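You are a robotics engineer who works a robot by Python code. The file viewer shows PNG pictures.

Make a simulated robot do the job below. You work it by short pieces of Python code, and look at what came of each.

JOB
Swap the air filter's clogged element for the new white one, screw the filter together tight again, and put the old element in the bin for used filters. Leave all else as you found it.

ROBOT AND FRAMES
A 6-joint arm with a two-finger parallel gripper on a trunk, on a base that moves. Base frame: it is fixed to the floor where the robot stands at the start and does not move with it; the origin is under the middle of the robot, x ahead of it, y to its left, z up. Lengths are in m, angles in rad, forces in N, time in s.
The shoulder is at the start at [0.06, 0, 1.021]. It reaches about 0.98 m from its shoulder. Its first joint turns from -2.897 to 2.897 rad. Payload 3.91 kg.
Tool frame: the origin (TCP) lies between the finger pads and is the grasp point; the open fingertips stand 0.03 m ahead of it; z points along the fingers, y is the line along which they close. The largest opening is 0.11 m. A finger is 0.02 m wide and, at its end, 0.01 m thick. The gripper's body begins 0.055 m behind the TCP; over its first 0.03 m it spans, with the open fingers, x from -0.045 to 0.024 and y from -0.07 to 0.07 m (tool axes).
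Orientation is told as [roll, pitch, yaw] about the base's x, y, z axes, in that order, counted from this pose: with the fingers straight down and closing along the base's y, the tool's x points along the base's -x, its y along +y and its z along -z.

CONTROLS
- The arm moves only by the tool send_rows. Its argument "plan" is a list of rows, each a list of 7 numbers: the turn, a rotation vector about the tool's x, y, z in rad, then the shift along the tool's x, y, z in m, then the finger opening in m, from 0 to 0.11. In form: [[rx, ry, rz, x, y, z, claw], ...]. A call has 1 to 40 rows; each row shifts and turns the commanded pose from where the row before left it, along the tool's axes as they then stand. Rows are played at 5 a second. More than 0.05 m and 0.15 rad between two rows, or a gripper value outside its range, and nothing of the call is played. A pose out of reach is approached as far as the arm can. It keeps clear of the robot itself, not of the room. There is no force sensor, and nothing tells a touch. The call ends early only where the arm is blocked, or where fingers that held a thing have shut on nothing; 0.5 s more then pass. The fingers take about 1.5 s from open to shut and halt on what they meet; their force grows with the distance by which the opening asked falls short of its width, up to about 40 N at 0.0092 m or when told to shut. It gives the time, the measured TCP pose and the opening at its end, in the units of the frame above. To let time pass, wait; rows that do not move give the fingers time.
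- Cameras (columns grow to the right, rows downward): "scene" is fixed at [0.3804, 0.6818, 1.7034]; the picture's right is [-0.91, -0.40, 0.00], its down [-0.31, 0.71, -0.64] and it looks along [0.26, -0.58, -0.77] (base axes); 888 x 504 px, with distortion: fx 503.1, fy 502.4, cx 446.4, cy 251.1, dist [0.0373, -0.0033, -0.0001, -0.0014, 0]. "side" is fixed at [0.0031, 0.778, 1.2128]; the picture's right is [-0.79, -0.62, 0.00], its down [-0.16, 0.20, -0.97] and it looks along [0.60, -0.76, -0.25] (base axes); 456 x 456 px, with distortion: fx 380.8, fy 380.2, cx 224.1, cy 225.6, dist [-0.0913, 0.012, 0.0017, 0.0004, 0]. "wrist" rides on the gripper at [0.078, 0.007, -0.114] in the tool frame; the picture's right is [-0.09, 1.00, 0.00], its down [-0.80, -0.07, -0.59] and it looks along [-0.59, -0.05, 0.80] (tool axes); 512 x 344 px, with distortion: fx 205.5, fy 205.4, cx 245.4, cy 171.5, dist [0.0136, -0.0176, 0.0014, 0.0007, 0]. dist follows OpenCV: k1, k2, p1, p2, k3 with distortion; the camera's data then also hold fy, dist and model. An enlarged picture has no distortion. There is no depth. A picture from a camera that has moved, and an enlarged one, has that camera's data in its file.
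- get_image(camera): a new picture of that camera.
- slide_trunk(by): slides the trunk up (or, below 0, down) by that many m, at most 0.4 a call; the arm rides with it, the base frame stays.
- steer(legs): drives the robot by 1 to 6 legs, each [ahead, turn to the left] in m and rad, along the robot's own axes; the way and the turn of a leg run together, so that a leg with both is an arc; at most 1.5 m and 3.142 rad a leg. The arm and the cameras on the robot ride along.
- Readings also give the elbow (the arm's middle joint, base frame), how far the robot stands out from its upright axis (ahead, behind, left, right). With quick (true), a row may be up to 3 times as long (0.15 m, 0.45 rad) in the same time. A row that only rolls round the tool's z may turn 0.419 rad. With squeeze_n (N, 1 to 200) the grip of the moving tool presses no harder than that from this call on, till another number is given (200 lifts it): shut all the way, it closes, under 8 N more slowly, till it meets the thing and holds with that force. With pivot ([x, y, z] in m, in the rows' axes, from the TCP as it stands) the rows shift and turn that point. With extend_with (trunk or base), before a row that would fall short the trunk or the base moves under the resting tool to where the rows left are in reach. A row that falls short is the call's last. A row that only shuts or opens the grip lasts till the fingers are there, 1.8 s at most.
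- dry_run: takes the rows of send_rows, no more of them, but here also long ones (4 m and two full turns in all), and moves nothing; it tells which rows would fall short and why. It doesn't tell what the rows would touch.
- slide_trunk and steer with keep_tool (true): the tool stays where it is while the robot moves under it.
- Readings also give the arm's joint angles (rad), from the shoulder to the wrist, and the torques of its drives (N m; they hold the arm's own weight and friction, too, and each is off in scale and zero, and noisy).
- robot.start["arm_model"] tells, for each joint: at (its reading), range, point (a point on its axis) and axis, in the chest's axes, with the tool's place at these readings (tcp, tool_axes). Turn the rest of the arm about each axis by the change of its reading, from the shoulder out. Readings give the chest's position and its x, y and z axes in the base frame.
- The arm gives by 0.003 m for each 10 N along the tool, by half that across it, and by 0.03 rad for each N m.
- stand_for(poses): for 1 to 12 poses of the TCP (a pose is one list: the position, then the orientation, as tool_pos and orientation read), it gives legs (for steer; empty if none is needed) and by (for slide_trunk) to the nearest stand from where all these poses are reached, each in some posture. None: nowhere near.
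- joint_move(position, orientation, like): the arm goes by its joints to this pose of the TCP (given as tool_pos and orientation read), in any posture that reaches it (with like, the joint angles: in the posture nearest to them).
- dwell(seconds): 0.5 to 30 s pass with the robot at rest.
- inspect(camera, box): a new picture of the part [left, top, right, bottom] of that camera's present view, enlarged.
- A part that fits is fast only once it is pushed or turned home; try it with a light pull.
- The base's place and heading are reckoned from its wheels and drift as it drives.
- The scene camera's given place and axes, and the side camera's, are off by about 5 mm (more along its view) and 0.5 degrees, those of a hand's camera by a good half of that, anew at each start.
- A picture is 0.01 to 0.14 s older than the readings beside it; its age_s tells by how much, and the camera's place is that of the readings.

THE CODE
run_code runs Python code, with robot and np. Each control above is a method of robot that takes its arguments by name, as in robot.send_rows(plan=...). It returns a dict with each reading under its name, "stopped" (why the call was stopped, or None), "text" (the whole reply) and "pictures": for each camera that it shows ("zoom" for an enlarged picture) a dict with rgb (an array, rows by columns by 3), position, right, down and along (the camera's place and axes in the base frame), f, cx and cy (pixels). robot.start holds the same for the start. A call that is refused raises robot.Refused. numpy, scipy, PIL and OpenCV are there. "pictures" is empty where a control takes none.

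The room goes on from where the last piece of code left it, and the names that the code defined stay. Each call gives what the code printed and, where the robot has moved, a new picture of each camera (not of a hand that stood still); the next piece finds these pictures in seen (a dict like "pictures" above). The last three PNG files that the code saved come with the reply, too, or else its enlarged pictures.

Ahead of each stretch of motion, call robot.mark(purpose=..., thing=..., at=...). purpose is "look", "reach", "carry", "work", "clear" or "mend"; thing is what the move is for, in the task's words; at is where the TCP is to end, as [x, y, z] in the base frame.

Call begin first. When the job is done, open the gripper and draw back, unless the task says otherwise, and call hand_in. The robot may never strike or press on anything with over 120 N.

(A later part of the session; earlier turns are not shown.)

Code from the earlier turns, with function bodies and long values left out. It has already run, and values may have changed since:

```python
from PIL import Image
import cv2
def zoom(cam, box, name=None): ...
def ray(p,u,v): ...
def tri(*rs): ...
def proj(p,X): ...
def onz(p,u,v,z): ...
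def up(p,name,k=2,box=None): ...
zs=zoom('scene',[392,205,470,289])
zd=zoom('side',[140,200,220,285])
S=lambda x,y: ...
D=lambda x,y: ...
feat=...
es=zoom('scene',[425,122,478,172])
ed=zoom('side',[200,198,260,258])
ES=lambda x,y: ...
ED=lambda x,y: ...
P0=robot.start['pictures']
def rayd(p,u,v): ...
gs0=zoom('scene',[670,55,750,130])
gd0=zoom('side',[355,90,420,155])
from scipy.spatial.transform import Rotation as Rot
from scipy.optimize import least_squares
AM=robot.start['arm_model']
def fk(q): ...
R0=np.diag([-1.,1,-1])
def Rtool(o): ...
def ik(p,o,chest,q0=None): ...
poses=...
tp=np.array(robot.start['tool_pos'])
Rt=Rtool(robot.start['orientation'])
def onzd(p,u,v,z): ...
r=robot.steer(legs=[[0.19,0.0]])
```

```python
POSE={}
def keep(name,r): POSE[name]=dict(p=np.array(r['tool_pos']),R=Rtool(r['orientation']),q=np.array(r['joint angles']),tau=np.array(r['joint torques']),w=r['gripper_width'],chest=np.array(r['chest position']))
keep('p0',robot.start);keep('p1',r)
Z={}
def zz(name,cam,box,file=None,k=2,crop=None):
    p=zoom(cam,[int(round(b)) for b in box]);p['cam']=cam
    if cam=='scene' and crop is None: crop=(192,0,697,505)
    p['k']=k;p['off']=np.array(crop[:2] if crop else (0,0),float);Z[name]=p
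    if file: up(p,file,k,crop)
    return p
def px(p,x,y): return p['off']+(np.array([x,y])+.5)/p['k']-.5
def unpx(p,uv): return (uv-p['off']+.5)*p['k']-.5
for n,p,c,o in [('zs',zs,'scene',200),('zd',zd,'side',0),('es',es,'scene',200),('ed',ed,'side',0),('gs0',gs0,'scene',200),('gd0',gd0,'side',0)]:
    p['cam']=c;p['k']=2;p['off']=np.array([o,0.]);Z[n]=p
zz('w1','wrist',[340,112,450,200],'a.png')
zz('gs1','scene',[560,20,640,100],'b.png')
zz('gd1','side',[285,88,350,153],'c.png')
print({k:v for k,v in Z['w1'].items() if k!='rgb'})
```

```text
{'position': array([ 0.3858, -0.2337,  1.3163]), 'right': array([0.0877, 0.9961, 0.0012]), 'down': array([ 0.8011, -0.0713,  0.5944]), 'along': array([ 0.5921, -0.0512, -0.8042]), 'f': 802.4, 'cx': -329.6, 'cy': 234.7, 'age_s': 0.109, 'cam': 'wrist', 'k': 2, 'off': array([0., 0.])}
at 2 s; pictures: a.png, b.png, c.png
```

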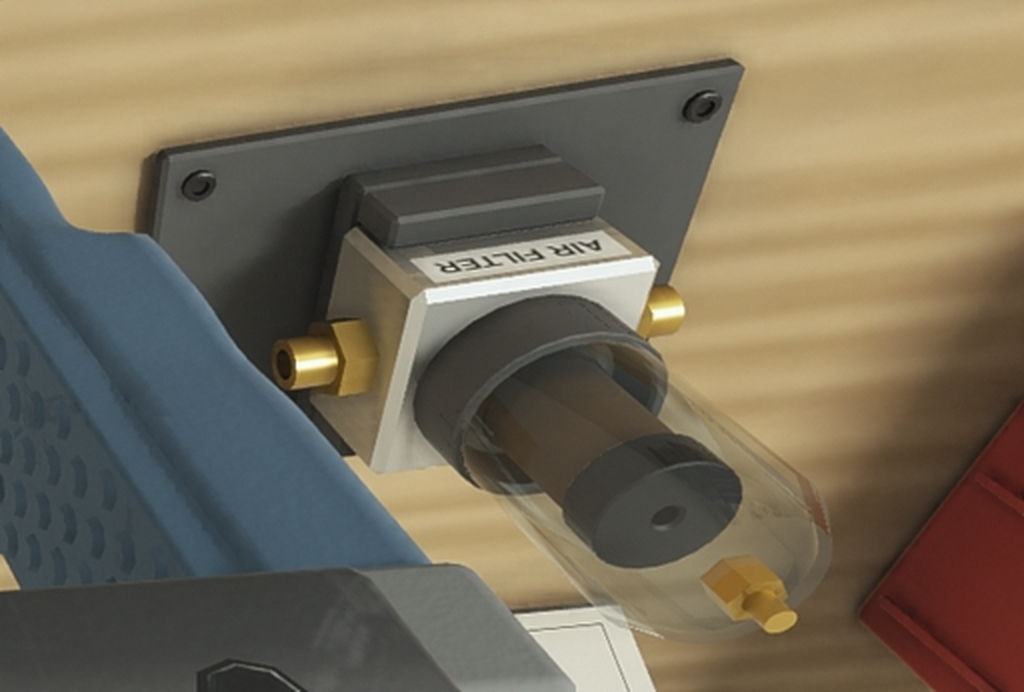

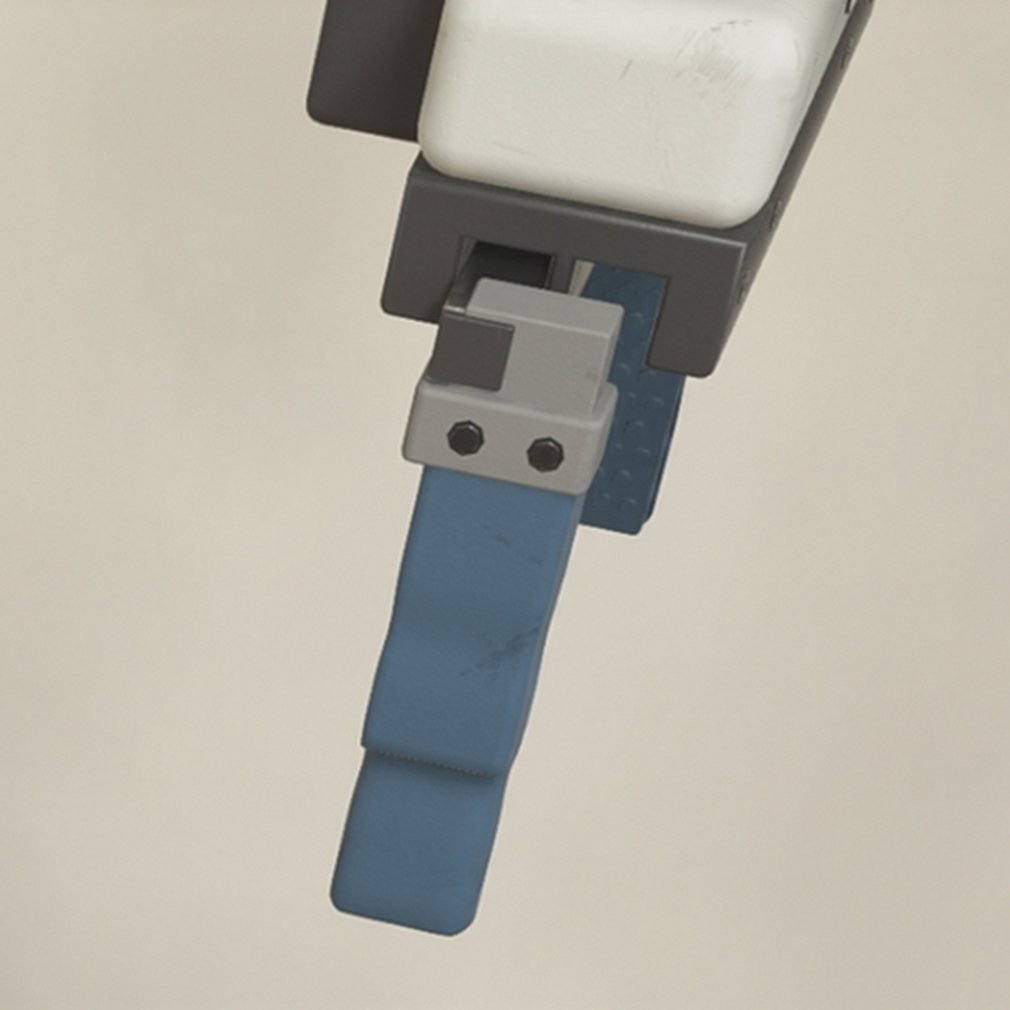

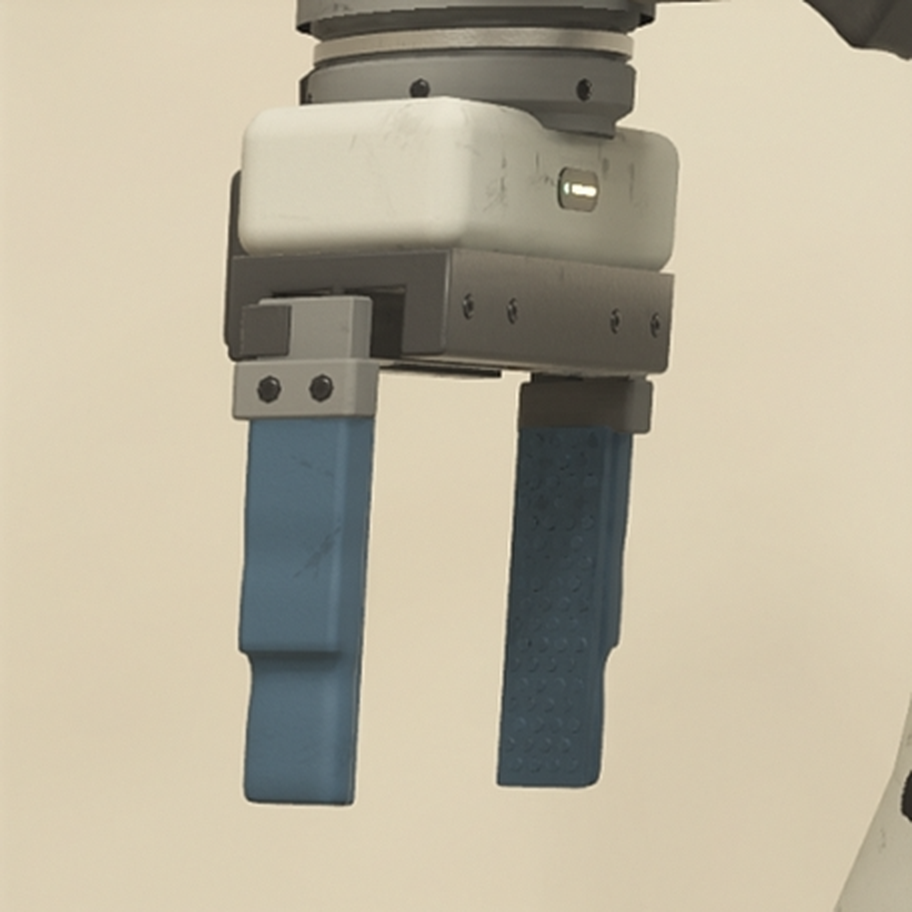

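```python
g=robot.get_image(camera='wrist'); print(g.keys()); print(g['text']); print({k:v for k,v in g['pictures']['wrist'].items() if k!='rgb'})
print({k:v for k,v in seen['wrist'].items() if k!='rgb'})
OBS=[]  # (zoom name, pose name, feature, x, y)
for k,(a,b) in feat.items():
    OBS+= [('zs',None,k,*a),('zd',None,k,*b)]
OBS+=[('zd',None,'screwF',411,840),('es',None,'new',479,381),('ed',None,'new',457,370)]
OBS+=[('w1','p1','nipple',781,621),('w1','p1','nuthole',667,516),('w1','p1','screwR',200,186),('w1','p1','screwF',704,107),('w1','p1','corner',654,262)]
OBS+=[('gs0','p0','T+a',534,313),('gs0','p0','T+b',629,333),('gd0','p0','T+a',311,358),('gd0','p0','T+b',375,357)]
OBS+=[('gs1','p1','T+a',465,438),('gs1','p1','T+b',545,455),('gd1','p1','T+a',268,389),('gd1','p1','T+b',321,388)]
print(tri(ray(Z['w1'],*px(Z['w1'],781,621)),S(441,80)))
# motion helpers; the commanded pose is tracked here
CMD=dict(p=np.array([0.4658,-0.2389,1.202]),R=Rtool([0,0,0.0]),w=0.11)
def rows_from(samples,cmd):
    rows=[];p,R=cmd['p'].copy(),cmd['R'].copy()
    for (pp,RR,w) in samples:
        rv=Rot.from_matrix(R.T@RR).as_rotvec();d=R.T@(pp-p)
        rows.append([float(round(x,7)) for x in (*rv,*d,w)]);p,R=pp,RR
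    return rows
def yaw_of(R): return Rot.from_matrix(R@R0.T).as_euler('xyz')[2]
rows=rows_from([(np.array([0.68,0.10,1.10]),Rtool([0,0,-2.7]),0.11)],CMD)
print(robot.dry_run(plan=rows)['text'])
```

```text
dict_keys(['stopped', 'text', 'taken', 'pictures'])
taken
{'position': array([ 0.3858, -0.2337,  1.3163]), 'right': array([0.0877, 0.9961, 0.0012]), 'down': array([ 0.8011, -0.0713,  0.5944]), 'along': array([ 0.5921, -0.0512, -0.8042]), 'f': 205.5, 'cx': 245.4, 'cy': 171.5, 'fy': 205.4, 'dist': array([ 0.0136, -0.0176,  0.0014,  0.0007,  0.    ]), 'model': 'radial', 'age_s': 0.109}
{'position': array([ 0.3858, -0.2337,  1.3163]), 'right': array([0.0877, 0.9961, 0.0012]), 'down': array([ 0.8011, -0.0713,  0.5944]), 'along': array([ 0.5921, -0.0512, -0.8042]), 'f': 205.5, 'cx': 245.4, 'cy': 171.5, 'fy': 205.4, 'dist': array([ 0.0136, -0.0176,  0.0014,  0.0007,  0.    ]), 'model': 'radial', 'age_s': 0.109}
(array([0.6794, 0.0953, 1.0221]), [np.float64(0.00011257470564379459), np.float64(0.00011257470564369217)])
every row is in reach
at 2 s; pictures: scene, wrist, side
```

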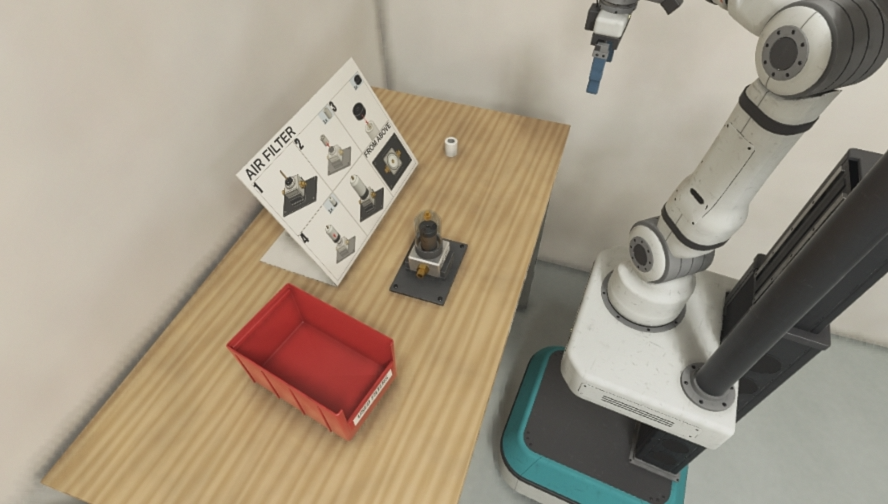

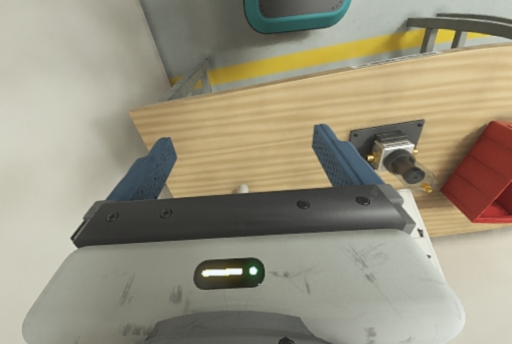

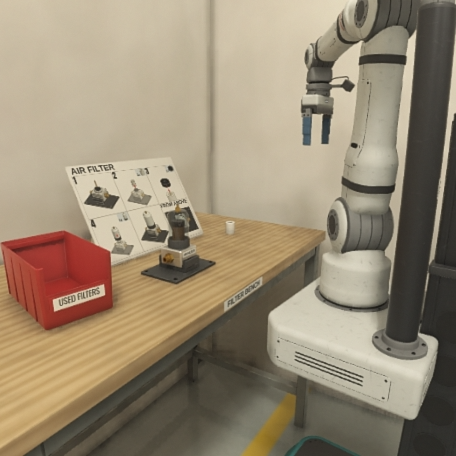

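```python
CMD['yaw']=0.0
def path(wps,v=0.04,wm=0.145,blend=0.03,ease=2.0,start=None):
    """wps: list of (x,y,z,yaw,claw[,v]); rounded corners, eased ends -> samples"""
    s0=start if start is not None else [*CMD['p'],CMD['yaw'],CMD['w']]
    P=[np.array(list(s0)+[ (wps[0][5] if len(wps[0])>5 else v) ],float)]+[np.array(list(w[:5])+[w[5] if len(w)>5 else v],float) for w in wps]
    pts=[];N=200
    cur=P[0].copy()
    for i in range(1,len(P)):
        a=cur.copy();a[5]=P[i][5]
        if i<len(P)-1:
            l1=np.linalg.norm(P[i][:3]-P[i-1][:3]);l2=np.linalg.norm(P[i+1][:3]-P[i][:3])
            f1=min(.5,blend/max(l1,1e-9));f2=min(.5,blend/max(l2,1e-9))
            b=P[i]+(P[i-1]-P[i])*f1;b[5]=P[i][5];c=P[i]+(P[i+1]-P[i])*f2;c[5]=P[i+1][5]
            m=P[i].copy();m[5]=(b[5]+c[5])/2
            pts+=[a+(b-a)*t for t in np.linspace(0,1,N,endpoint=False)]
            pts+=[(1-t)**2*b+2*t*(1-t)*m+t*t*c for t in np.linspace(0,1,N,endpoint=False)]
            cur=c
        else: pts+=[a+(P[i]-a)*t for t in np.linspace(0,1,N)]
    pts=np.array(pts);d=np.diff(pts,axis=0)
    c=np.maximum(np.linalg.norm(d[:,:3],axis=1)/pts[1:,5],np.abs(d[:,3])/wm)+1e-9
    s=np.r_[0,np.cumsum(c)];L=s[-1]
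    n=max(1,int(np.ceil(L+min(ease,L))));e=min(ease,n/2)
    tt=np.linspace(0,n,n*50+1);vel=np.minimum(1,np.minimum(tt,n-tt)/max(e,1e-6));ss=np.r_[0,np.cumsum((vel[1:]+vel[:-1])/2)];ss*=L/ss[-1]
    return [np.array([np.interp(x,s,pts[:,j]) for j in range(5)]) for x in ss[50::50]]
def spin(dyaw,start=None,wm=0.40,ease=1.5,claw=None):
    s0=np.array(start if start is not None else [*CMD['p'],CMD['yaw'],CMD['w']],float)
    e=s0.copy();e[3]+=dyaw
    if claw is not None: s0[4]=e[4]=claw
    return path([e],wm=wm,ease=ease,start=s0)
LOG=[]
def play(sm,quiet=False,**kw):
    for i in range(0,len(sm),40):
        part=sm[i:i+40]
        rows=rows_from([(np.array(s[:3]),Rtool([0,0,s[3]]),min(0.11,max(0,s[4]))) for s in part],CMD)
        r=robot.send_rows(plan=rows,**kw)
        s=part[-1];CMD.update(p=np.array(s[:3],float),R=Rtool([0,0,s[3]]),yaw=float(s[3]),w=float(s[4]))
        LOG.append((dict(CMD),{k:v for k,v in r.items() if k!='pictures'}))
        dy=(r['orientation'][2]-CMD['yaw']+np.pi)%(2*np.pi)-np.pi
        print('t',r['t'],'cmd',CMD['p'],round(CMD['yaw'],3),'err mm',np.round((np.array(r['tool_pos'])-CMD['p'])*1e3,1),'rp',r['orientation'][:2],'dyaw',round(dy,3),'w',r['gripper_width'],'q7',r['joint angles'][6],'tau',r['joint torques'],'chest z',r['chest position'][2])
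        if r['stopped']: print('STOPPED',r['text']);break
    return r
sm=path([(0.66,0.07,1.11,-2.3,0.11),(0.680,0.096,1.066,-2.7,0.11)])
print(len(sm))
robot.mark(purpose='reach',thing="air filter's bowl",at=[0.68,0.096,0.98])
r=play(sm);keep('p2',r)
print(r['text'])
```

```text
21
t 6.5 cmd [0.68  0.096 1.066] -2.7 err mm [-2.  -1.3  0.5] rp [0.0, -0.004] dyaw 0.002 w 0.11 q7 2.918 tau [-0.73, -13.16, -0.1, -9.01, 0.0, -0.01, 0.13] chest z 1.0211
t: 6.5
tool_pos: [0.678, 0.0947, 1.0665]
orientation: [0.0, -0.004, -2.698]
gripper_width: 0.11
joint angles: [-0.218, 0.148, 0.0, 1.911, 0.0, 1.084, 2.918]
joint torques: [-0.73, -13.16, -0.1, -9.01, 0.0, -0.01, 0.13]
elbow: [0.3429, 0.0222, 1.41]
joints allow a turn about the tool's z of: [0.0, -5.934]
trunk travel left (down, up): [-0.446, 0.164]
robot x, y, heading: [0.186, -0.0007, 0.0]
stands out: [0.59, 0.26, 0.263, 0.263]
chest position: [0.1891, 0.0006, 1.0211]
chest axes: [[1.0, 0.001, -0.0002], [-0.001, 1.0, -0.0001], [0.0002, 0.0001, 1.0]]
at 7 s; pictures: scene, wrist, side
```

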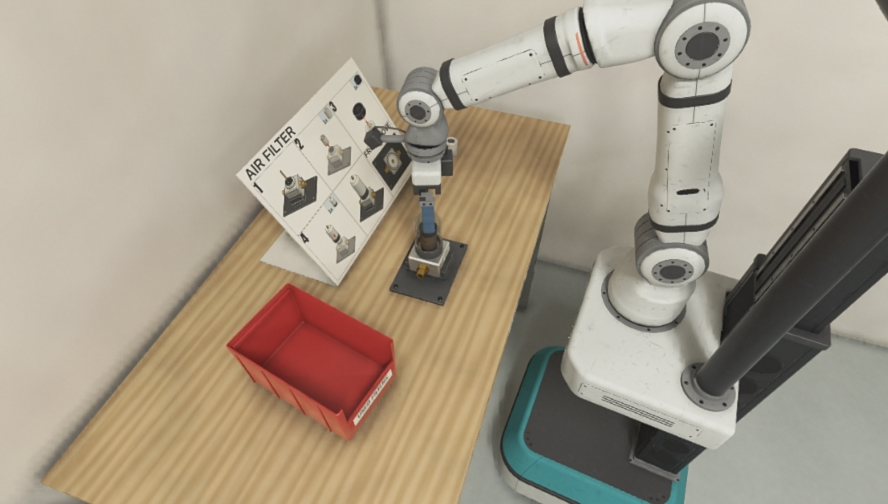

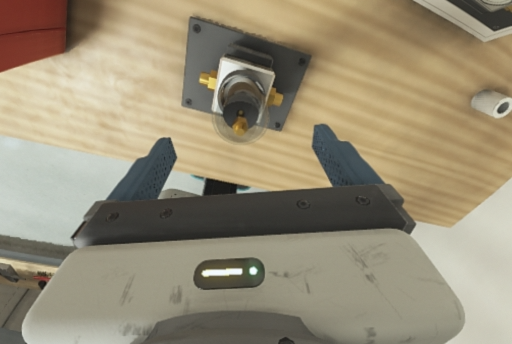

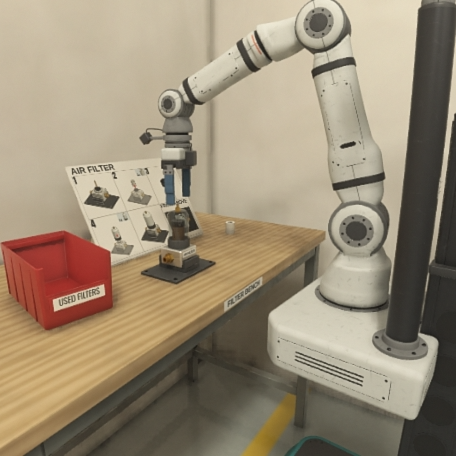

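```python
zz('w2','wrist',[170,10,320,150],'a.png',3,(85,0,430,344))
zz('gs2','scene',[390,170,470,254],'b.png')
zz('gd2','side',[140,148,215,223],'c.png')
print({k:v for k,v in Z['w2'].items() if k!='rgb'})
for n in ['p0','p1','p2']:
    a,R=fk(POSE[n]['q']);print(a+POSE[n]['chest'],POSE[n]['p'],Rot.from_matrix(R@R0.T).as_euler('xyz'))
```

```text
{'position': array([0.7527, 0.1219, 1.1798]), 'right': array([ 0.3461, -0.9382,  0.0001]), 'down': array([-0.7525, -0.2775,  0.5973]), 'along': array([-0.5604, -0.2068, -0.802 ]), 'f': 504.8, 'cx': 257.3, 'cy': 398.2, 'age_s': 0.112, 'cam': 'wrist', 'k': 3, 'off': array([85.,  0.])}
[ 0.2752 -0.2401  1.2018] [ 0.2756 -0.2389  1.202 ] [ 0.0002  0.0003 -0.0002]
[ 0.4654 -0.238   1.2015] [ 0.4657 -0.239   1.2021] [ 0.0002  0.0003 -0.0002]
[0.6793 0.0958 1.0662] [0.678  0.0947 1.0665] [-0.0002 -0.0013 -2.7001]
at 7 s; pictures: a.png, b.png, c.png
```

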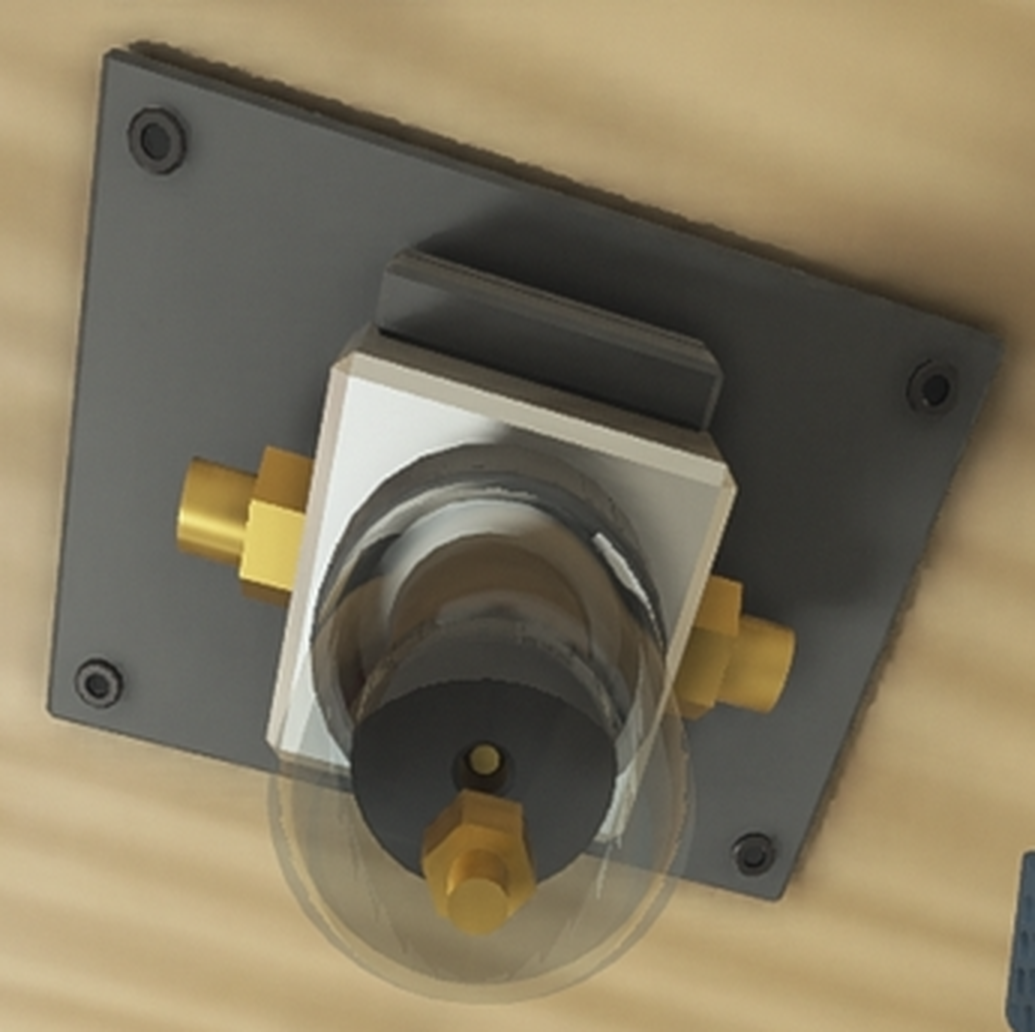

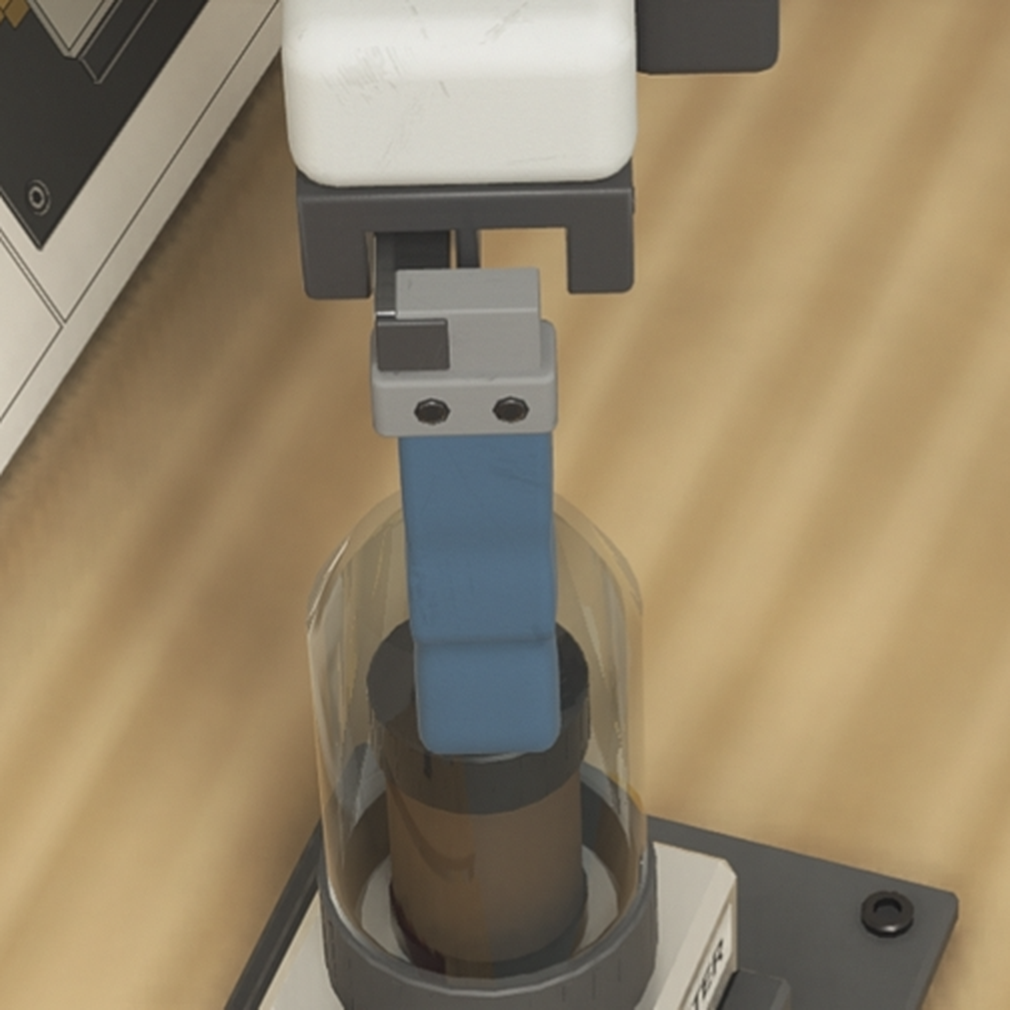

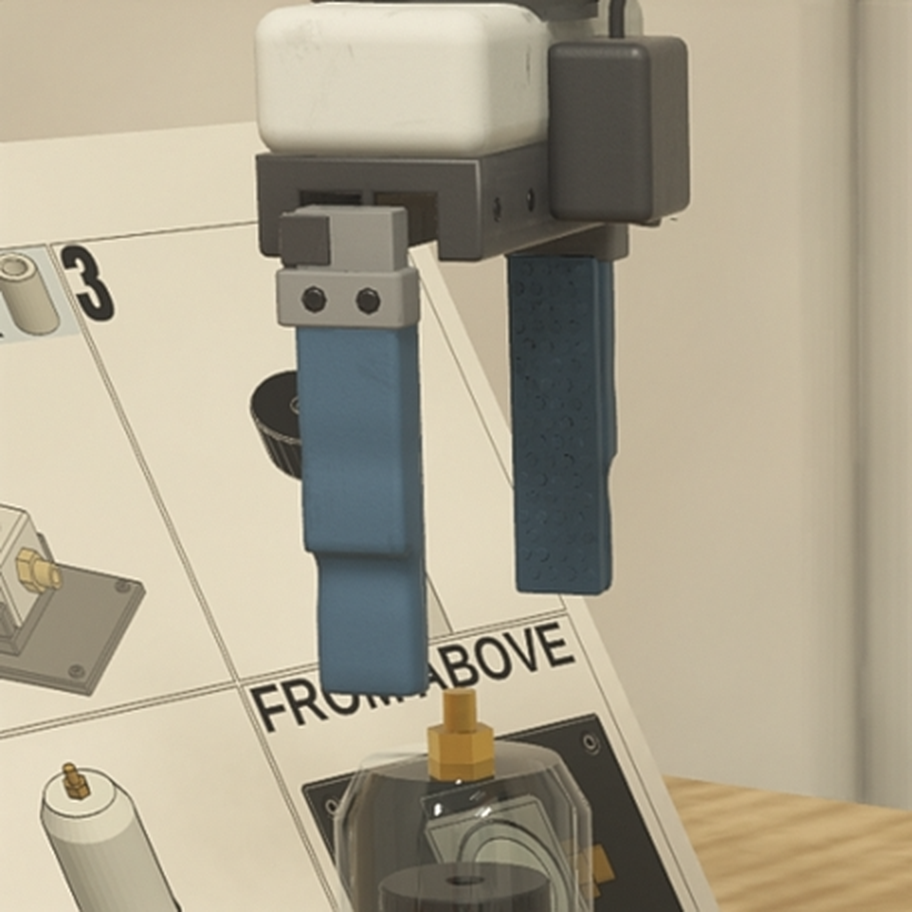

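```python
zz('w2n','wrist',[460,80,511,125],'a.png',2)
zz('w2l','wrist',[130,125,200,175],'b.png',2)
zz('w2r','wrist',[290,115,360,165],'c.png',2)
```

```text
at 7 s; pictures: a.png, b.png, c.png
```

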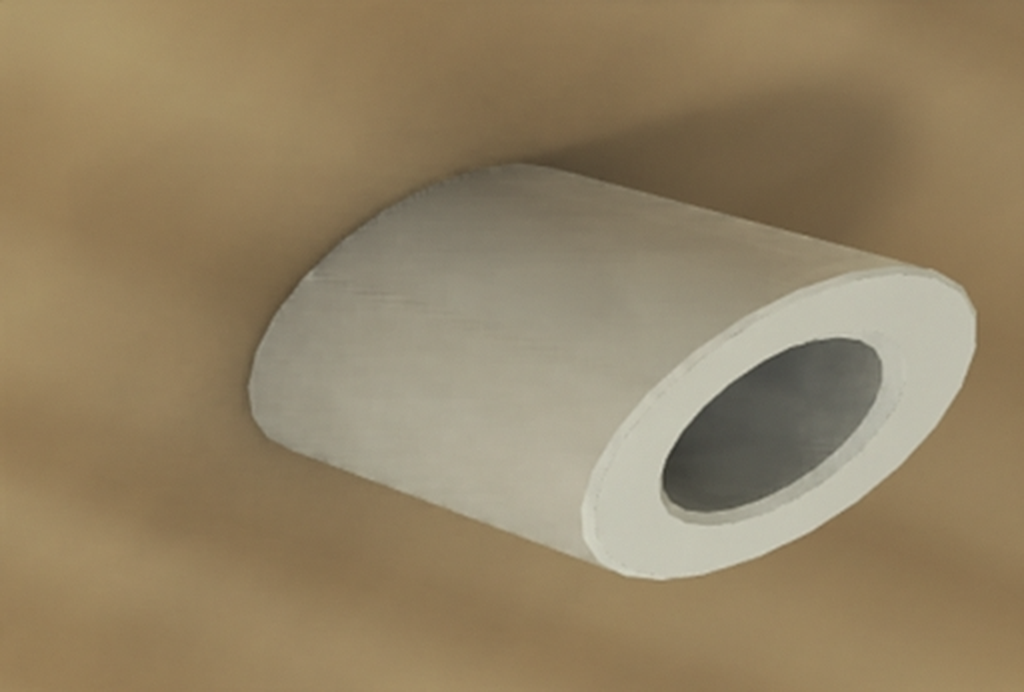

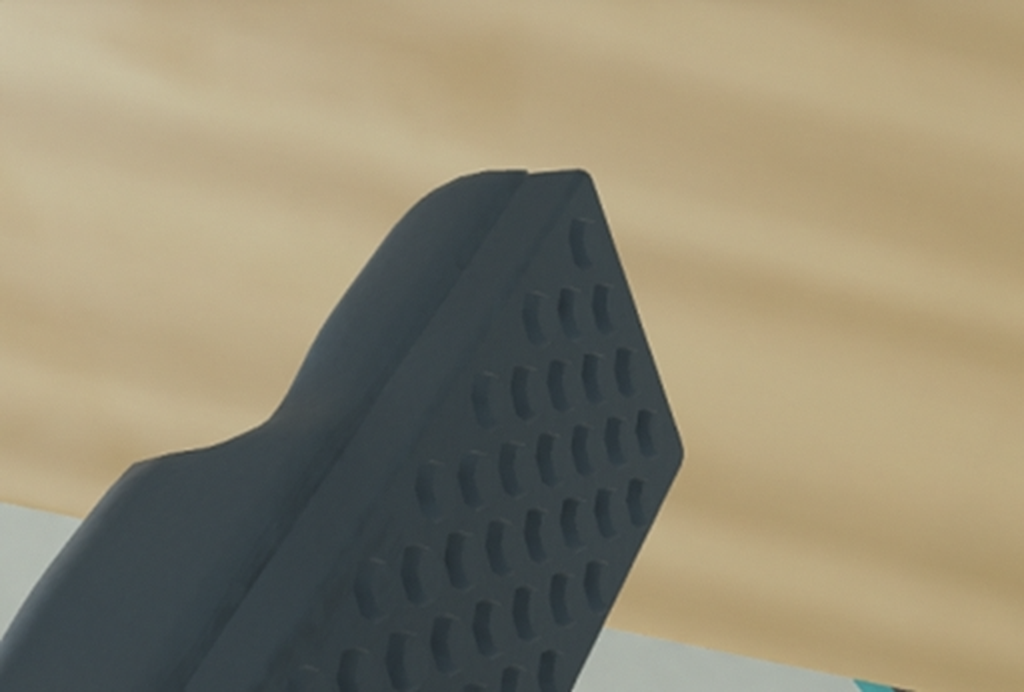

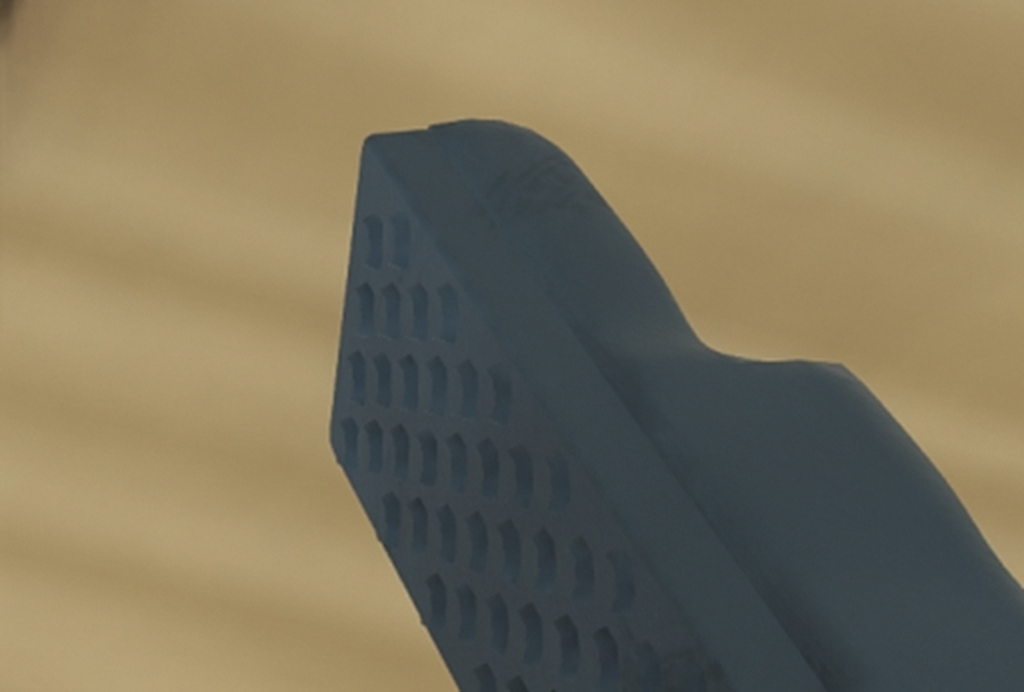

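```python
OBS+=[('w2','p2','screwL',156,141),('w2','p2','screwB',934,389),('w2','p2','screwF',98,685),('w2','p2','screwR',754,855),('w2','p2','nipple',476,905),('w2','p2','nuthole',483,769),('w2n','p2','new',783,423),
('gs2','p2','T-a',432,411),('gs2','p2','T-b',511,410),('gd2','p2','T-a',314,299),('gd2','p2','T-b',367,300),('gd2','p2','nipple',459,691),('gd2','p2','nuthole',464,880),('gs2','p2','screwR',887,910),
('w2l','p2','C+-',589,168),('w2l','p2','C--',685,455),('w2r','p2','C++',364,135),('w2r','p2','C-+',329,442),
('gd2','p2','C++',517,593),('gd1','p1','C--',497,785),('gs1','p1','C+-',639,535),('gd0','p0','C--',438,788),('gs0','p0','C--',371,349)]
CH=np.array([0.1894,0.0005,1.0211])
def fkpose(n):
    a,R=fk(POSE[n]['q']);ch=CH.copy();ch[2]=POSE[n]['chest'][2]
    if n=='p0': ch[:2]=0
    return a+ch,R
def orth(M):
    u,s,vt=np.linalg.svd(M);return u@vt
def camR(p): return orth(np.array([p['right'],p['down'],p['along']]).T)
WR0=orth(R0.T@camR(P0['wrist'])+R0.T@camR(Z['w1'])+Rtool([0,0,-2.7]).T@camR(Z['w2']));WP0=np.array([0.078,0.007,-0.114])
FIX={c:(np.array(P0[c]['position']),camR(P0[c])) for c in('scene','side')}
def toolfeat(f,w,g):
    sx,sy,sz,hx,tz,dw=g
    if f[0]=='T':
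        s=1 if f[1]=='+' else -1; return np.array([(-sx if f[2]=='a' else sx)*s,s*(w/2+sy),sz])
    return np.array([hx*(1 if f[1]=='+' else -1),(w/2+dw)*(1 if f[2]=='+' else -1),tz])
G0=np.array([0.0055,0.017,-0.047,0.01,0.03,0])
INIT={'nipple':[.68,.097,1.021],'nuthole':[.68,.097,.98],'screwR':[.64,.02,.854],'screwL':[.72,.177,.854],'screwF':[.62,.17,.854],'screwB':[.74,.03,.854],'port':[.678,.155,.888],'corner':[.648,.128,.909],'new':[.794,-.269,.884]}
CAL={}
def BA(verbose=True):
    feats=sorted({o[2] for o in OBS if o[2][0] not in 'TC'});pn=sorted({o[1] for o in OBS if o[1]})
    FP={n:fkpose(n) for n in pn}
    def unpack(x):
        cams={}
        for i,c in enumerate(('scene','side')): cams[c]=(FIX[c][0]+x[6*i:6*i+3],Rot.from_rotvec(x[6*i+3:6*i+6]).as_matrix()@FIX[c][1])
        cams['wrist']=(WP0+x[12:15],Rot.from_rotvec(x[15:18]).as_matrix()@WR0)
        g=G0+x[18:24];k=24
        F={f:np.array(INIT.get(f,[.68,.097,.95]))+x[k+3*i:k+3*i+3] for i,f in enumerate(feats)};k+=3*len(feats)
        Pp={n:(FP[n][0]+x[k+6*i:k+6*i+3],Rot.from_rotvec(x[k+6*i+3:k+6*i+6]).as_matrix()@FP[n][1]) for i,n in enumerate(pn)}
        return cams,g,F,Pp,k
    def res(x,show=False):
        cams,g,F,Pp,k=unpack(x);out=[]
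        for zn,n,f,xx,yy in OBS:
            p=Z[zn];c,R=cams[p['cam']]
            if p['cam']=='wrist': c,R=Pp[n][0]+Pp[n][1]@c,Pp[n][1]@R
            X=Pp[n][0]+Pp[n][1]@toolfeat(f,POSE[n]['w'],g) if f[0] in 'TC' else F[f]
            d=R.T@(X-c);uv=np.array([p['cx'],p['cy']])+p['f']*d[:2]/d[2]
            sig=max(0.6,p['f']*(0.0008 if p['cam']=='wrist' else 0.0002))
            e=(uv-px(p,xx,yy));out+=list(e/sig)
            if show and np.linalg.norm(e/sig)>1.5: print(zn,f,np.round(e/sig,1),'mm',np.round(e*d[2]/p['f']*1e3,2))
        out+=list(x[:18]/np.r_[[.005]*3,[.009]*3,[.005]*3,[.009]*3,[.003]*3,[.005]*3])
        out+=list(x[18:24]/np.array([.002,.005,.005,.0005,.0005,.0003]))
        for i,n in enumerate(pn): out+=list(x[k+6*i:k+6*i+6]/(np.array([.004,.004,.0004,.001,.001,.004]) if n=='p0' else np.array([.0004]*3+[.001]*3)))
        sc=[F[f] for f in('screwR','screwL','screwF','screwB')];m=np.mean(sc,0)
        out+=[(s[2]-m[2])/.0001 for s in sc]+list((F['nipple']-F['nuthole'])[:2]/.0002)+list((sc[0]+sc[1]-sc[2]-sc[3])[:2]/.0002)
        return np.array(out)
    x0=np.zeros(24+3*len(feats)+6*len(pn));s=least_squares(res,x0,x_scale=1e-3,loss='soft_l1',f_scale=2)
    cams,g,F,Pp,k=unpack(s.x);CAL.update(cams=cams,g=g,F=F,P=Pp)
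    if verbose:
        res(s.x,True);cov=np.linalg.inv(s.jac.T@s.jac);sd=np.sqrt(np.diag(cov))
        print('cost',s.cost,len(s.fun)-len(x0));print(s.x[:18].reshape(3,6));print('g',g)
        for i,f in enumerate(feats): print(f,F[f],sd[24+3*i:27+3*i])
        print('plate centre',np.mean([F[f] for f in('screwR','screwL','screwF','screwB')],0))
        for i,n in enumerate(pn): print(n,Pp[n][0],s.x[k+6*i:k+6*i+6])
BA()
```

```text
cost 16.53000949895931 83
[[-0.0046  0.0093  0.0084  0.0005 -0.0057 -0.0004]
 [ 0.0018 -0.0031 -0.0011 -0.0061 -0.0031 -0.006 ]
 [ 0.0001  0.002  -0.002  -0.0036  0.0023  0.0028]]
g [ 0.0055  0.0167 -0.0484  0.0097  0.0301  0.0006]
corner [0.647  0.1275 0.9129] [0.0005 0.0005 0.0008]
new [ 0.7929 -0.272   0.89  ] [0.0007 0.0012 0.0011]
nipple [0.6817 0.0988 1.0248] [0.0004 0.0004 0.0006]
nuthole [0.6817 0.0987 0.9836] [0.0004 0.0004 0.0007]
port [0.677  0.1547 0.8929] [0.0005 0.0006 0.0008]
screwB [0.7368 0.0292 0.8599] [0.0005 0.0005 0.0008]
screwF [0.6265 0.1678 0.8599] [0.0005 0.0005 0.0008]
screwL [0.7239 0.1763 0.8599] [0.0005 0.0005 0.0008]
screwR [0.6394 0.0207 0.8599] [0.0004 0.0004 0.0008]
plate centre [0.6816 0.0985 0.8599]
p0 [ 0.2758 -0.2373  1.2018] [-0.0001  0.0017 -0.0001  0.0004  0.     -0.0002]
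p1 [ 0.466  -0.2379  1.2017] [ 0.0003  0.0001  0.0001 -0.0004 -0.0001 -0.0007]
p2 [0.6793 0.0956 1.0661] [-0.0003 -0.0001 -0.0001  0.0009 -0.0001  0.0004]
at 7 s; pictures: none, as the robot has not moved
```

```python
AX=np.array([0.6817,0.0987])
def campose(p,pose=None):
    c,R=CAL['cams'][p['cam']]
    if p['cam']=='wrist':
        a,Rt=CAL['P'][pose] if pose in CAL['P'] else fkpose(pose);c,R=a+Rt@c,Rt@R
    return c,R
def cray(zn,x,y,pose=None):
    p=Z[zn];c,R=campose(p,pose);u,v=px(p,x,y);d=R@np.array([(u-p['cx'])/p['f'],(v-p['cy'])/p['f'],1]);return c,d/np.linalg.norm(d)
def cproj(zn,X,pose=None):
    p=Z[zn];c,R=campose(p,pose);d=(np.array(X)-c)@R
    return unpx(p,np.array([p['cx'],p['cy']])+p['f']*d[...,:2]/d[...,2:])
def conz(zn,x,y,z,pose=None):
    o,d=cray(zn,x,y,pose);return o+d*(z-o[2])/d[2]
def edge(zn,x,y,ax=None,pose=None):
    ax=AX if ax is None else ax
    o,d=cray(zn,x,y,pose);h=d[:2]/np.linalg.norm(d[:2]);t=(ax-o[:2])@h/np.linalg.norm(d[:2]);X=o+t*d
    return round(float((X[:2]-ax)@np.array([h[1],-h[0]])),4),round(float(X[2]),4)
def front(zn,x,y,rad,ax=None,pose=None):
    ax=AX if ax is None else ax
    o,d=cray(zn,x,y,pose);a=d[:2]@d[:2];b=2*d[:2]@(o[:2]-ax);c=(o[:2]-ax)@(o[:2]-ax)-rad**2
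    t=(-b-np.sqrt(b*b-4*a*c))/(2*a);return round(float(o[2]+t*d[2]),4)
print('ring',edge('zd',326,450),edge('zd',562,450),'top',front('zd',445,436,.029),'bot',front('zd',445,526,.029))
print('bowl',edge('zd',321,180),edge('zd',550,170),'top',edge('zd',349,112),edge('zd',520,108))
print('nut',edge('zd',360,250),edge('zd',512,250),'top',front('zd',436,238,.0185),'bot',front('zd',437,294,.0185))
print('elem',edge('zd',375,350),edge('zd',508,350),'bot',front('zs',460,543,.0163))
NEW=CAL['F']['new'][:2].copy()
print('new',edge('ed',388,450,NEW),edge('ed',525,450,NEW),'top',front('ed',457,388,.016,NEW),'bot',front('ed',457,549,.016,NEW),front('es',478,702,.016,NEW),'bore',edge('es',408,383,NEW),edge('es',549,383,NEW))
def overlay(zn,circles,file,pose=None,crop=None):
    from PIL import ImageDraw
    p=Z[zn];im=Image.fromarray(p['rgb']);o=p['off']
    im=im.crop((int(o[0]),int(o[1]),int(o[0])+505 if p['cam']=='scene' else im.width-int(o[0]),im.height));im=im.resize((int(im.width*p['k']),int(im.height*p['k'])),Image.LANCZOS);dr=ImageDraw.Draw(im)
    for (x,y,z,rad) in circles:
        t=np.linspace(0,2*np.pi,48,endpoint=False);uv=cproj(zn,np.c_[x+rad*np.cos(t),y+rad*np.sin(t),z+0*t],pose)
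        for u,v in uv: dr.ellipse([u-1,v-1,u+1,v+1],fill=(255,0,0))
    im.save(file)
```

```text
ring (-0.0282, 0.9269) (0.029, 0.9248) top 0.9377 bot 0.9154
bowl (-0.0271, 0.9942) (0.0276, 0.9952) top (-0.0199, 1.0105) (0.0207, 1.0105)
nut (-0.0184, 0.9766) (0.018, 0.9755) top 0.9834 bot 0.9698
elem (-0.0156, 0.9515) (0.0164, 0.9505) bot 0.9298
new (-0.0161, 0.8706) (0.016, 0.8708) top 0.8896 bot 0.851 0.8508 bore (-0.0091, 0.8898) (0.009, 0.8898)
at 7 s; pictures: none, as the robot has not moved
```

```python
AXC=AX+np.array([0.0005,0.0003])
ZB=0.978
robot.mark(purpose='reach',thing="air filter's bowl",at=[*map(float,AXC),ZB])
sm=path([(*AXC,1.03,-2.7,0.09,0.03),(*AXC,ZB,-2.7,0.07,0.025)],blend=0.015)
r=play(sm);keep('p3',r)
zz('w3','wrist',[160,70,330,200],'a.png',2)
zz('gs3','scene',[390,190,470,274],'b.png')
zz('gd3','side',[140,180,215,255],'c.png')
print(fkpose('p3')[0])
```

```text
t 8.3 cmd [0.6822 0.099  0.978 ] -2.7 err mm [-2.1 -0.1 -0.6] rp [0.0, 0.002] dyaw 0.002 w 0.0692 q7 2.925 tau [-0.75, -14.52, -0.23, -8.03, 0.08, 0.0, 0.11] chest z 1.0211
[0.6812 0.0996 0.9773]
at 8 s; pictures: scene, wrist, side, a.png, b.png, c.png
```

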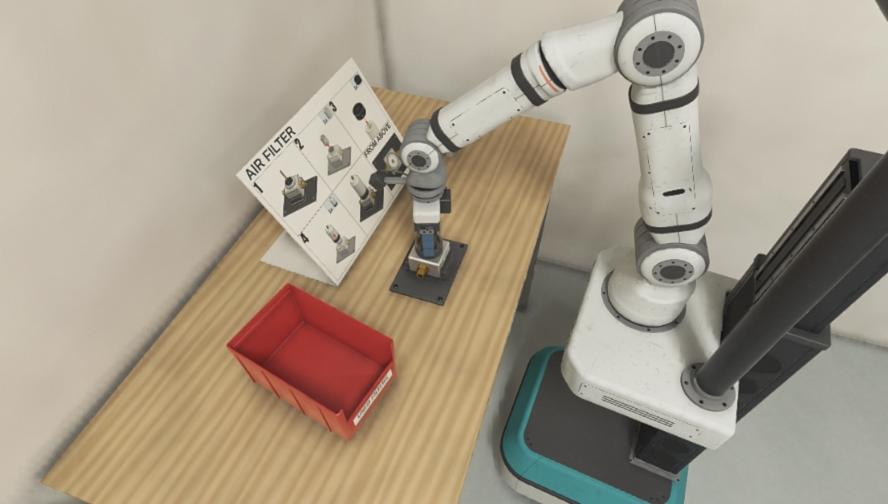

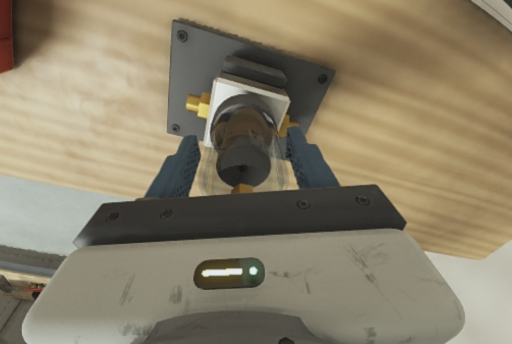

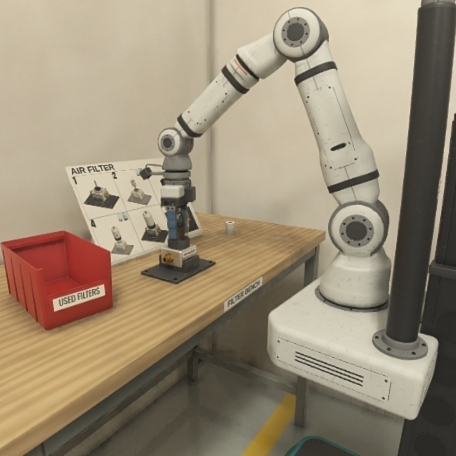

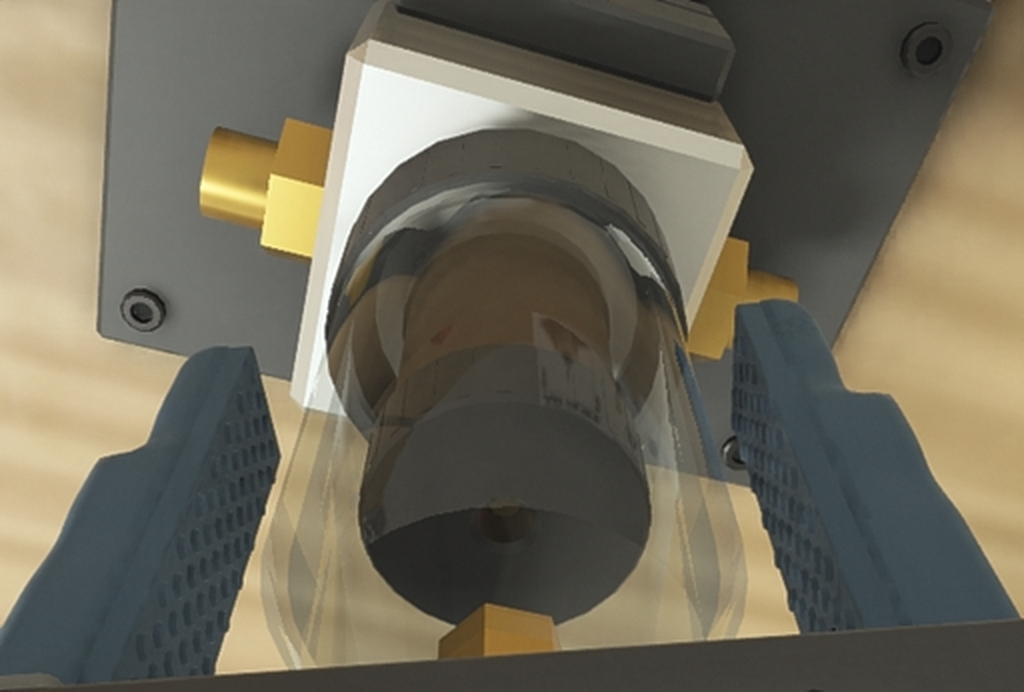

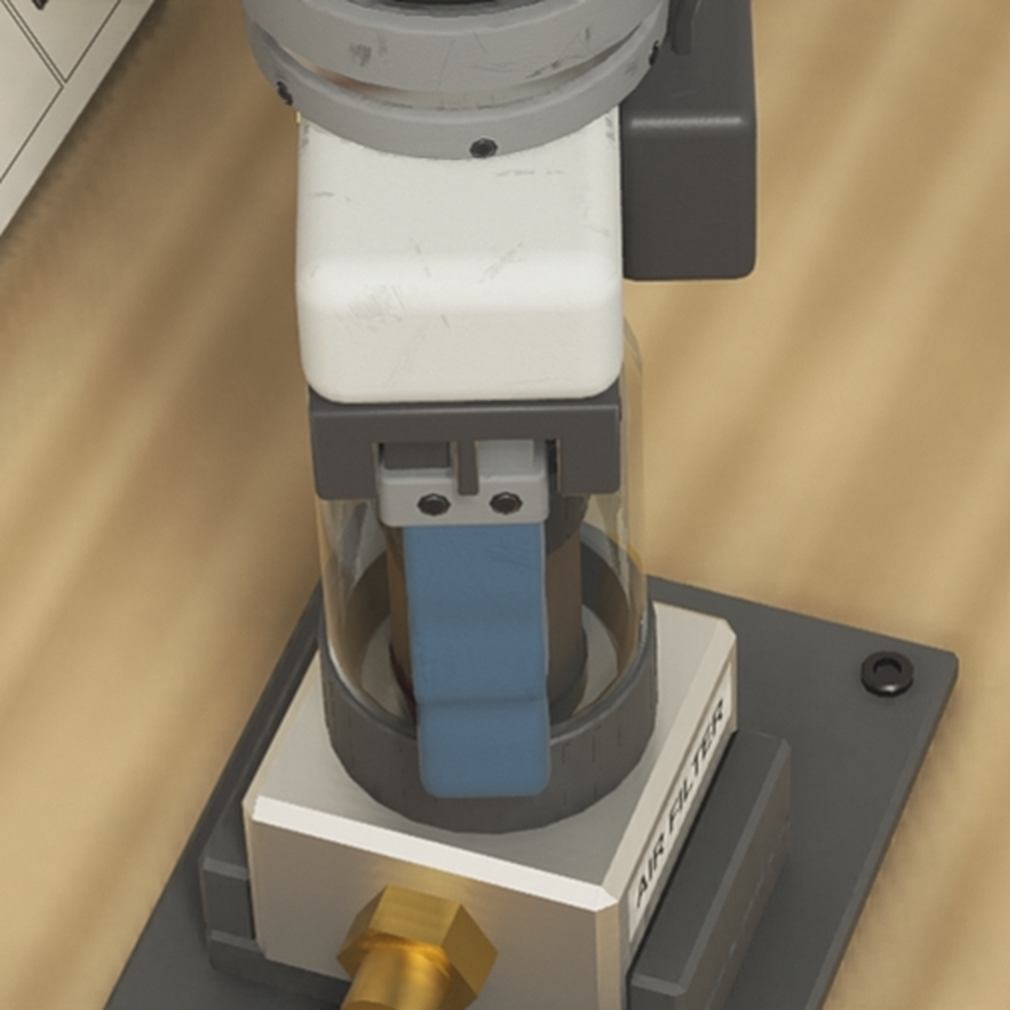

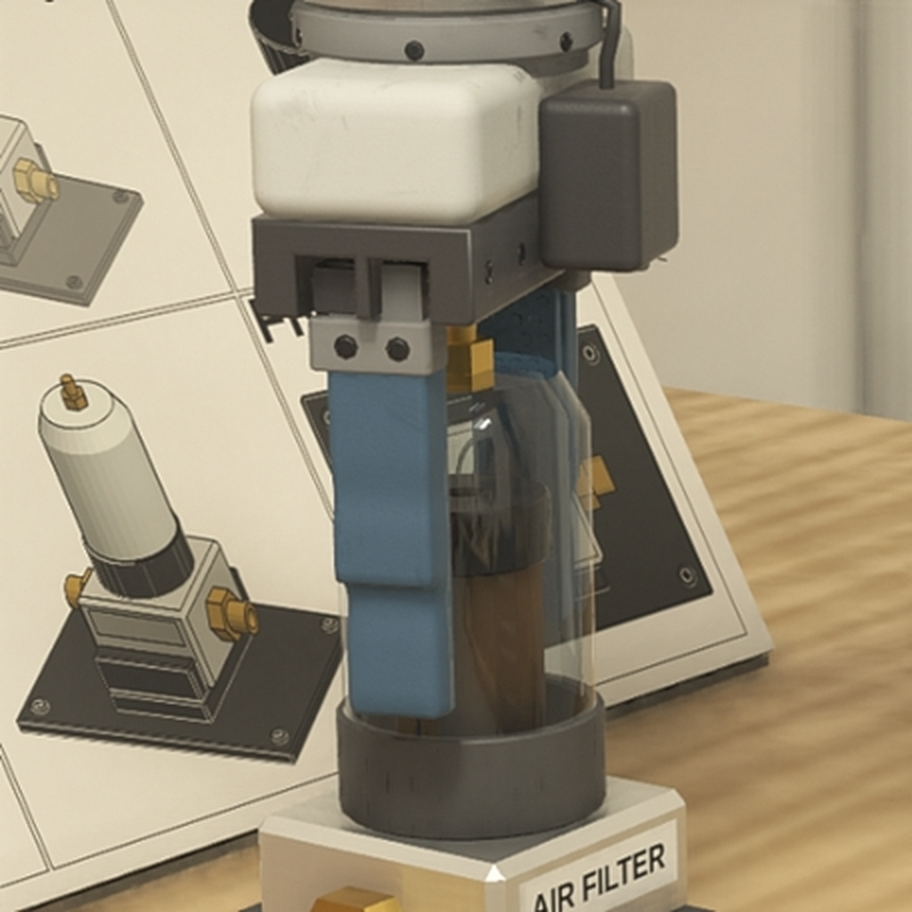

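```python
OBS+=[('w3','p3','screwB',927,49),('w3','p3','screwF',142,311),('w3','p3','nuthole',505,520),('w3','p3','C+-',251,345),('w3','p3','C--',281,457),('w3','p3','C++',736,305),
('gs3','p3','T-a',433,504),('gs3','p3','T-b',506,503),('gd3','p3','T-a',346,347),('gd3','p3','T-b',398,349)]
BA()
def hold(w,n=1,start=None):
    s0=np.array(start if start is not None else [*CMD['p'],CMD['yaw'],CMD['w']],float);s0[4]=w
    return [s0.copy() for _ in range(n)]
robot.mark(purpose='work',thing="air filter's bowl",at=[*map(float,AXC),ZB])
sm=hold(0.0);sm+=spin(0.06,start=sm[-1],wm=0.04)
r=play(sm);keep('p4',r);print(fkpose('p4')[0])
r=play(spin(1.2));keep('p5',r);print(fkpose('p5')[0])
zz('w5','wrist',[160,70,330,200],'a.png',2)
zz('gd5','side',[140,180,215,255],'c.png')
```

```text
gs3 T-a [1.6 0.3] mm [0.29 0.05]
cost 23.42293501259284 103
[[-0.0051  0.0092  0.0087  0.0008 -0.0061 -0.    ]
 [ 0.0016 -0.003  -0.0011 -0.0059 -0.0035 -0.0059]
 [ 0.0002  0.0021 -0.0022 -0.0034  0.0024  0.003 ]]
g [ 0.0055  0.0166 -0.0484  0.0097  0.0301  0.0007]
corner [0.6471 0.1276 0.9129] [0.0004 0.0004 0.0007]
new [ 0.7932 -0.272   0.89  ] [0.0006 0.0011 0.001 ]
nipple [0.6818 0.0988 1.0249] [0.0003 0.0003 0.0006]
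nuthole [0.6819 0.0987 0.9836] [0.0003 0.0003 0.0006]
port [0.6771 0.1548 0.893 ] [0.0004 0.0005 0.0008]
screwB [0.7369 0.0293 0.8599] [0.0004 0.0004 0.0007]
screwF [0.6267 0.1679 0.8599] [0.0004 0.0004 0.0007]
screwL [0.7241 0.1764 0.8599] [0.0004 0.0004 0.0007]
screwR [0.6395 0.0207 0.8599] [0.0003 0.0003 0.0007]
plate centre [0.6818 0.0986 0.8599]
p0 [ 0.2758 -0.2374  1.2017] [-0.0001  0.0015 -0.0001  0.0006  0.      0.0002]
p1 [ 0.466  -0.238   1.2017] [ 0.0003  0.      0.0002 -0.0002 -0.0002 -0.0008]
p2 [0.6794 0.0956 1.0662] [-0.0002 -0.0001 -0.      0.0012 -0.0004  0.0005]
p3 [0.6811 0.0996 0.9772] [-0.0001  0.     -0.     -0.0009  0.0005 -0.0003]
t 10.1 cmd [0.6822 0.099  0.978 ] -2.64 err mm [-0.1 -0.4 -1.3] rp [0.0, 0.001] dyaw -0.009 w 0.0535 q7 2.873 tau [-2.1, -14.34, -0.28, -7.37, 0.32, -0.07, -0.18] chest z 1.0211
[0.6813 0.0984 0.9764]
t 11.5 cmd [0.6822 0.099  0.978 ] -1.44 err mm [-0.8 -0.4 -0.4] rp [-0.001, 0.001] dyaw -0.003 w 0.0535 q7 1.667 tau [-2.39, -13.94, -0.28, -8.64, 0.59, -0.41, 0.05] chest z 1.0211
[0.6817 0.0988 0.9776]
at 12 s; pictures: scene, wrist, side, a.png, c.png
```

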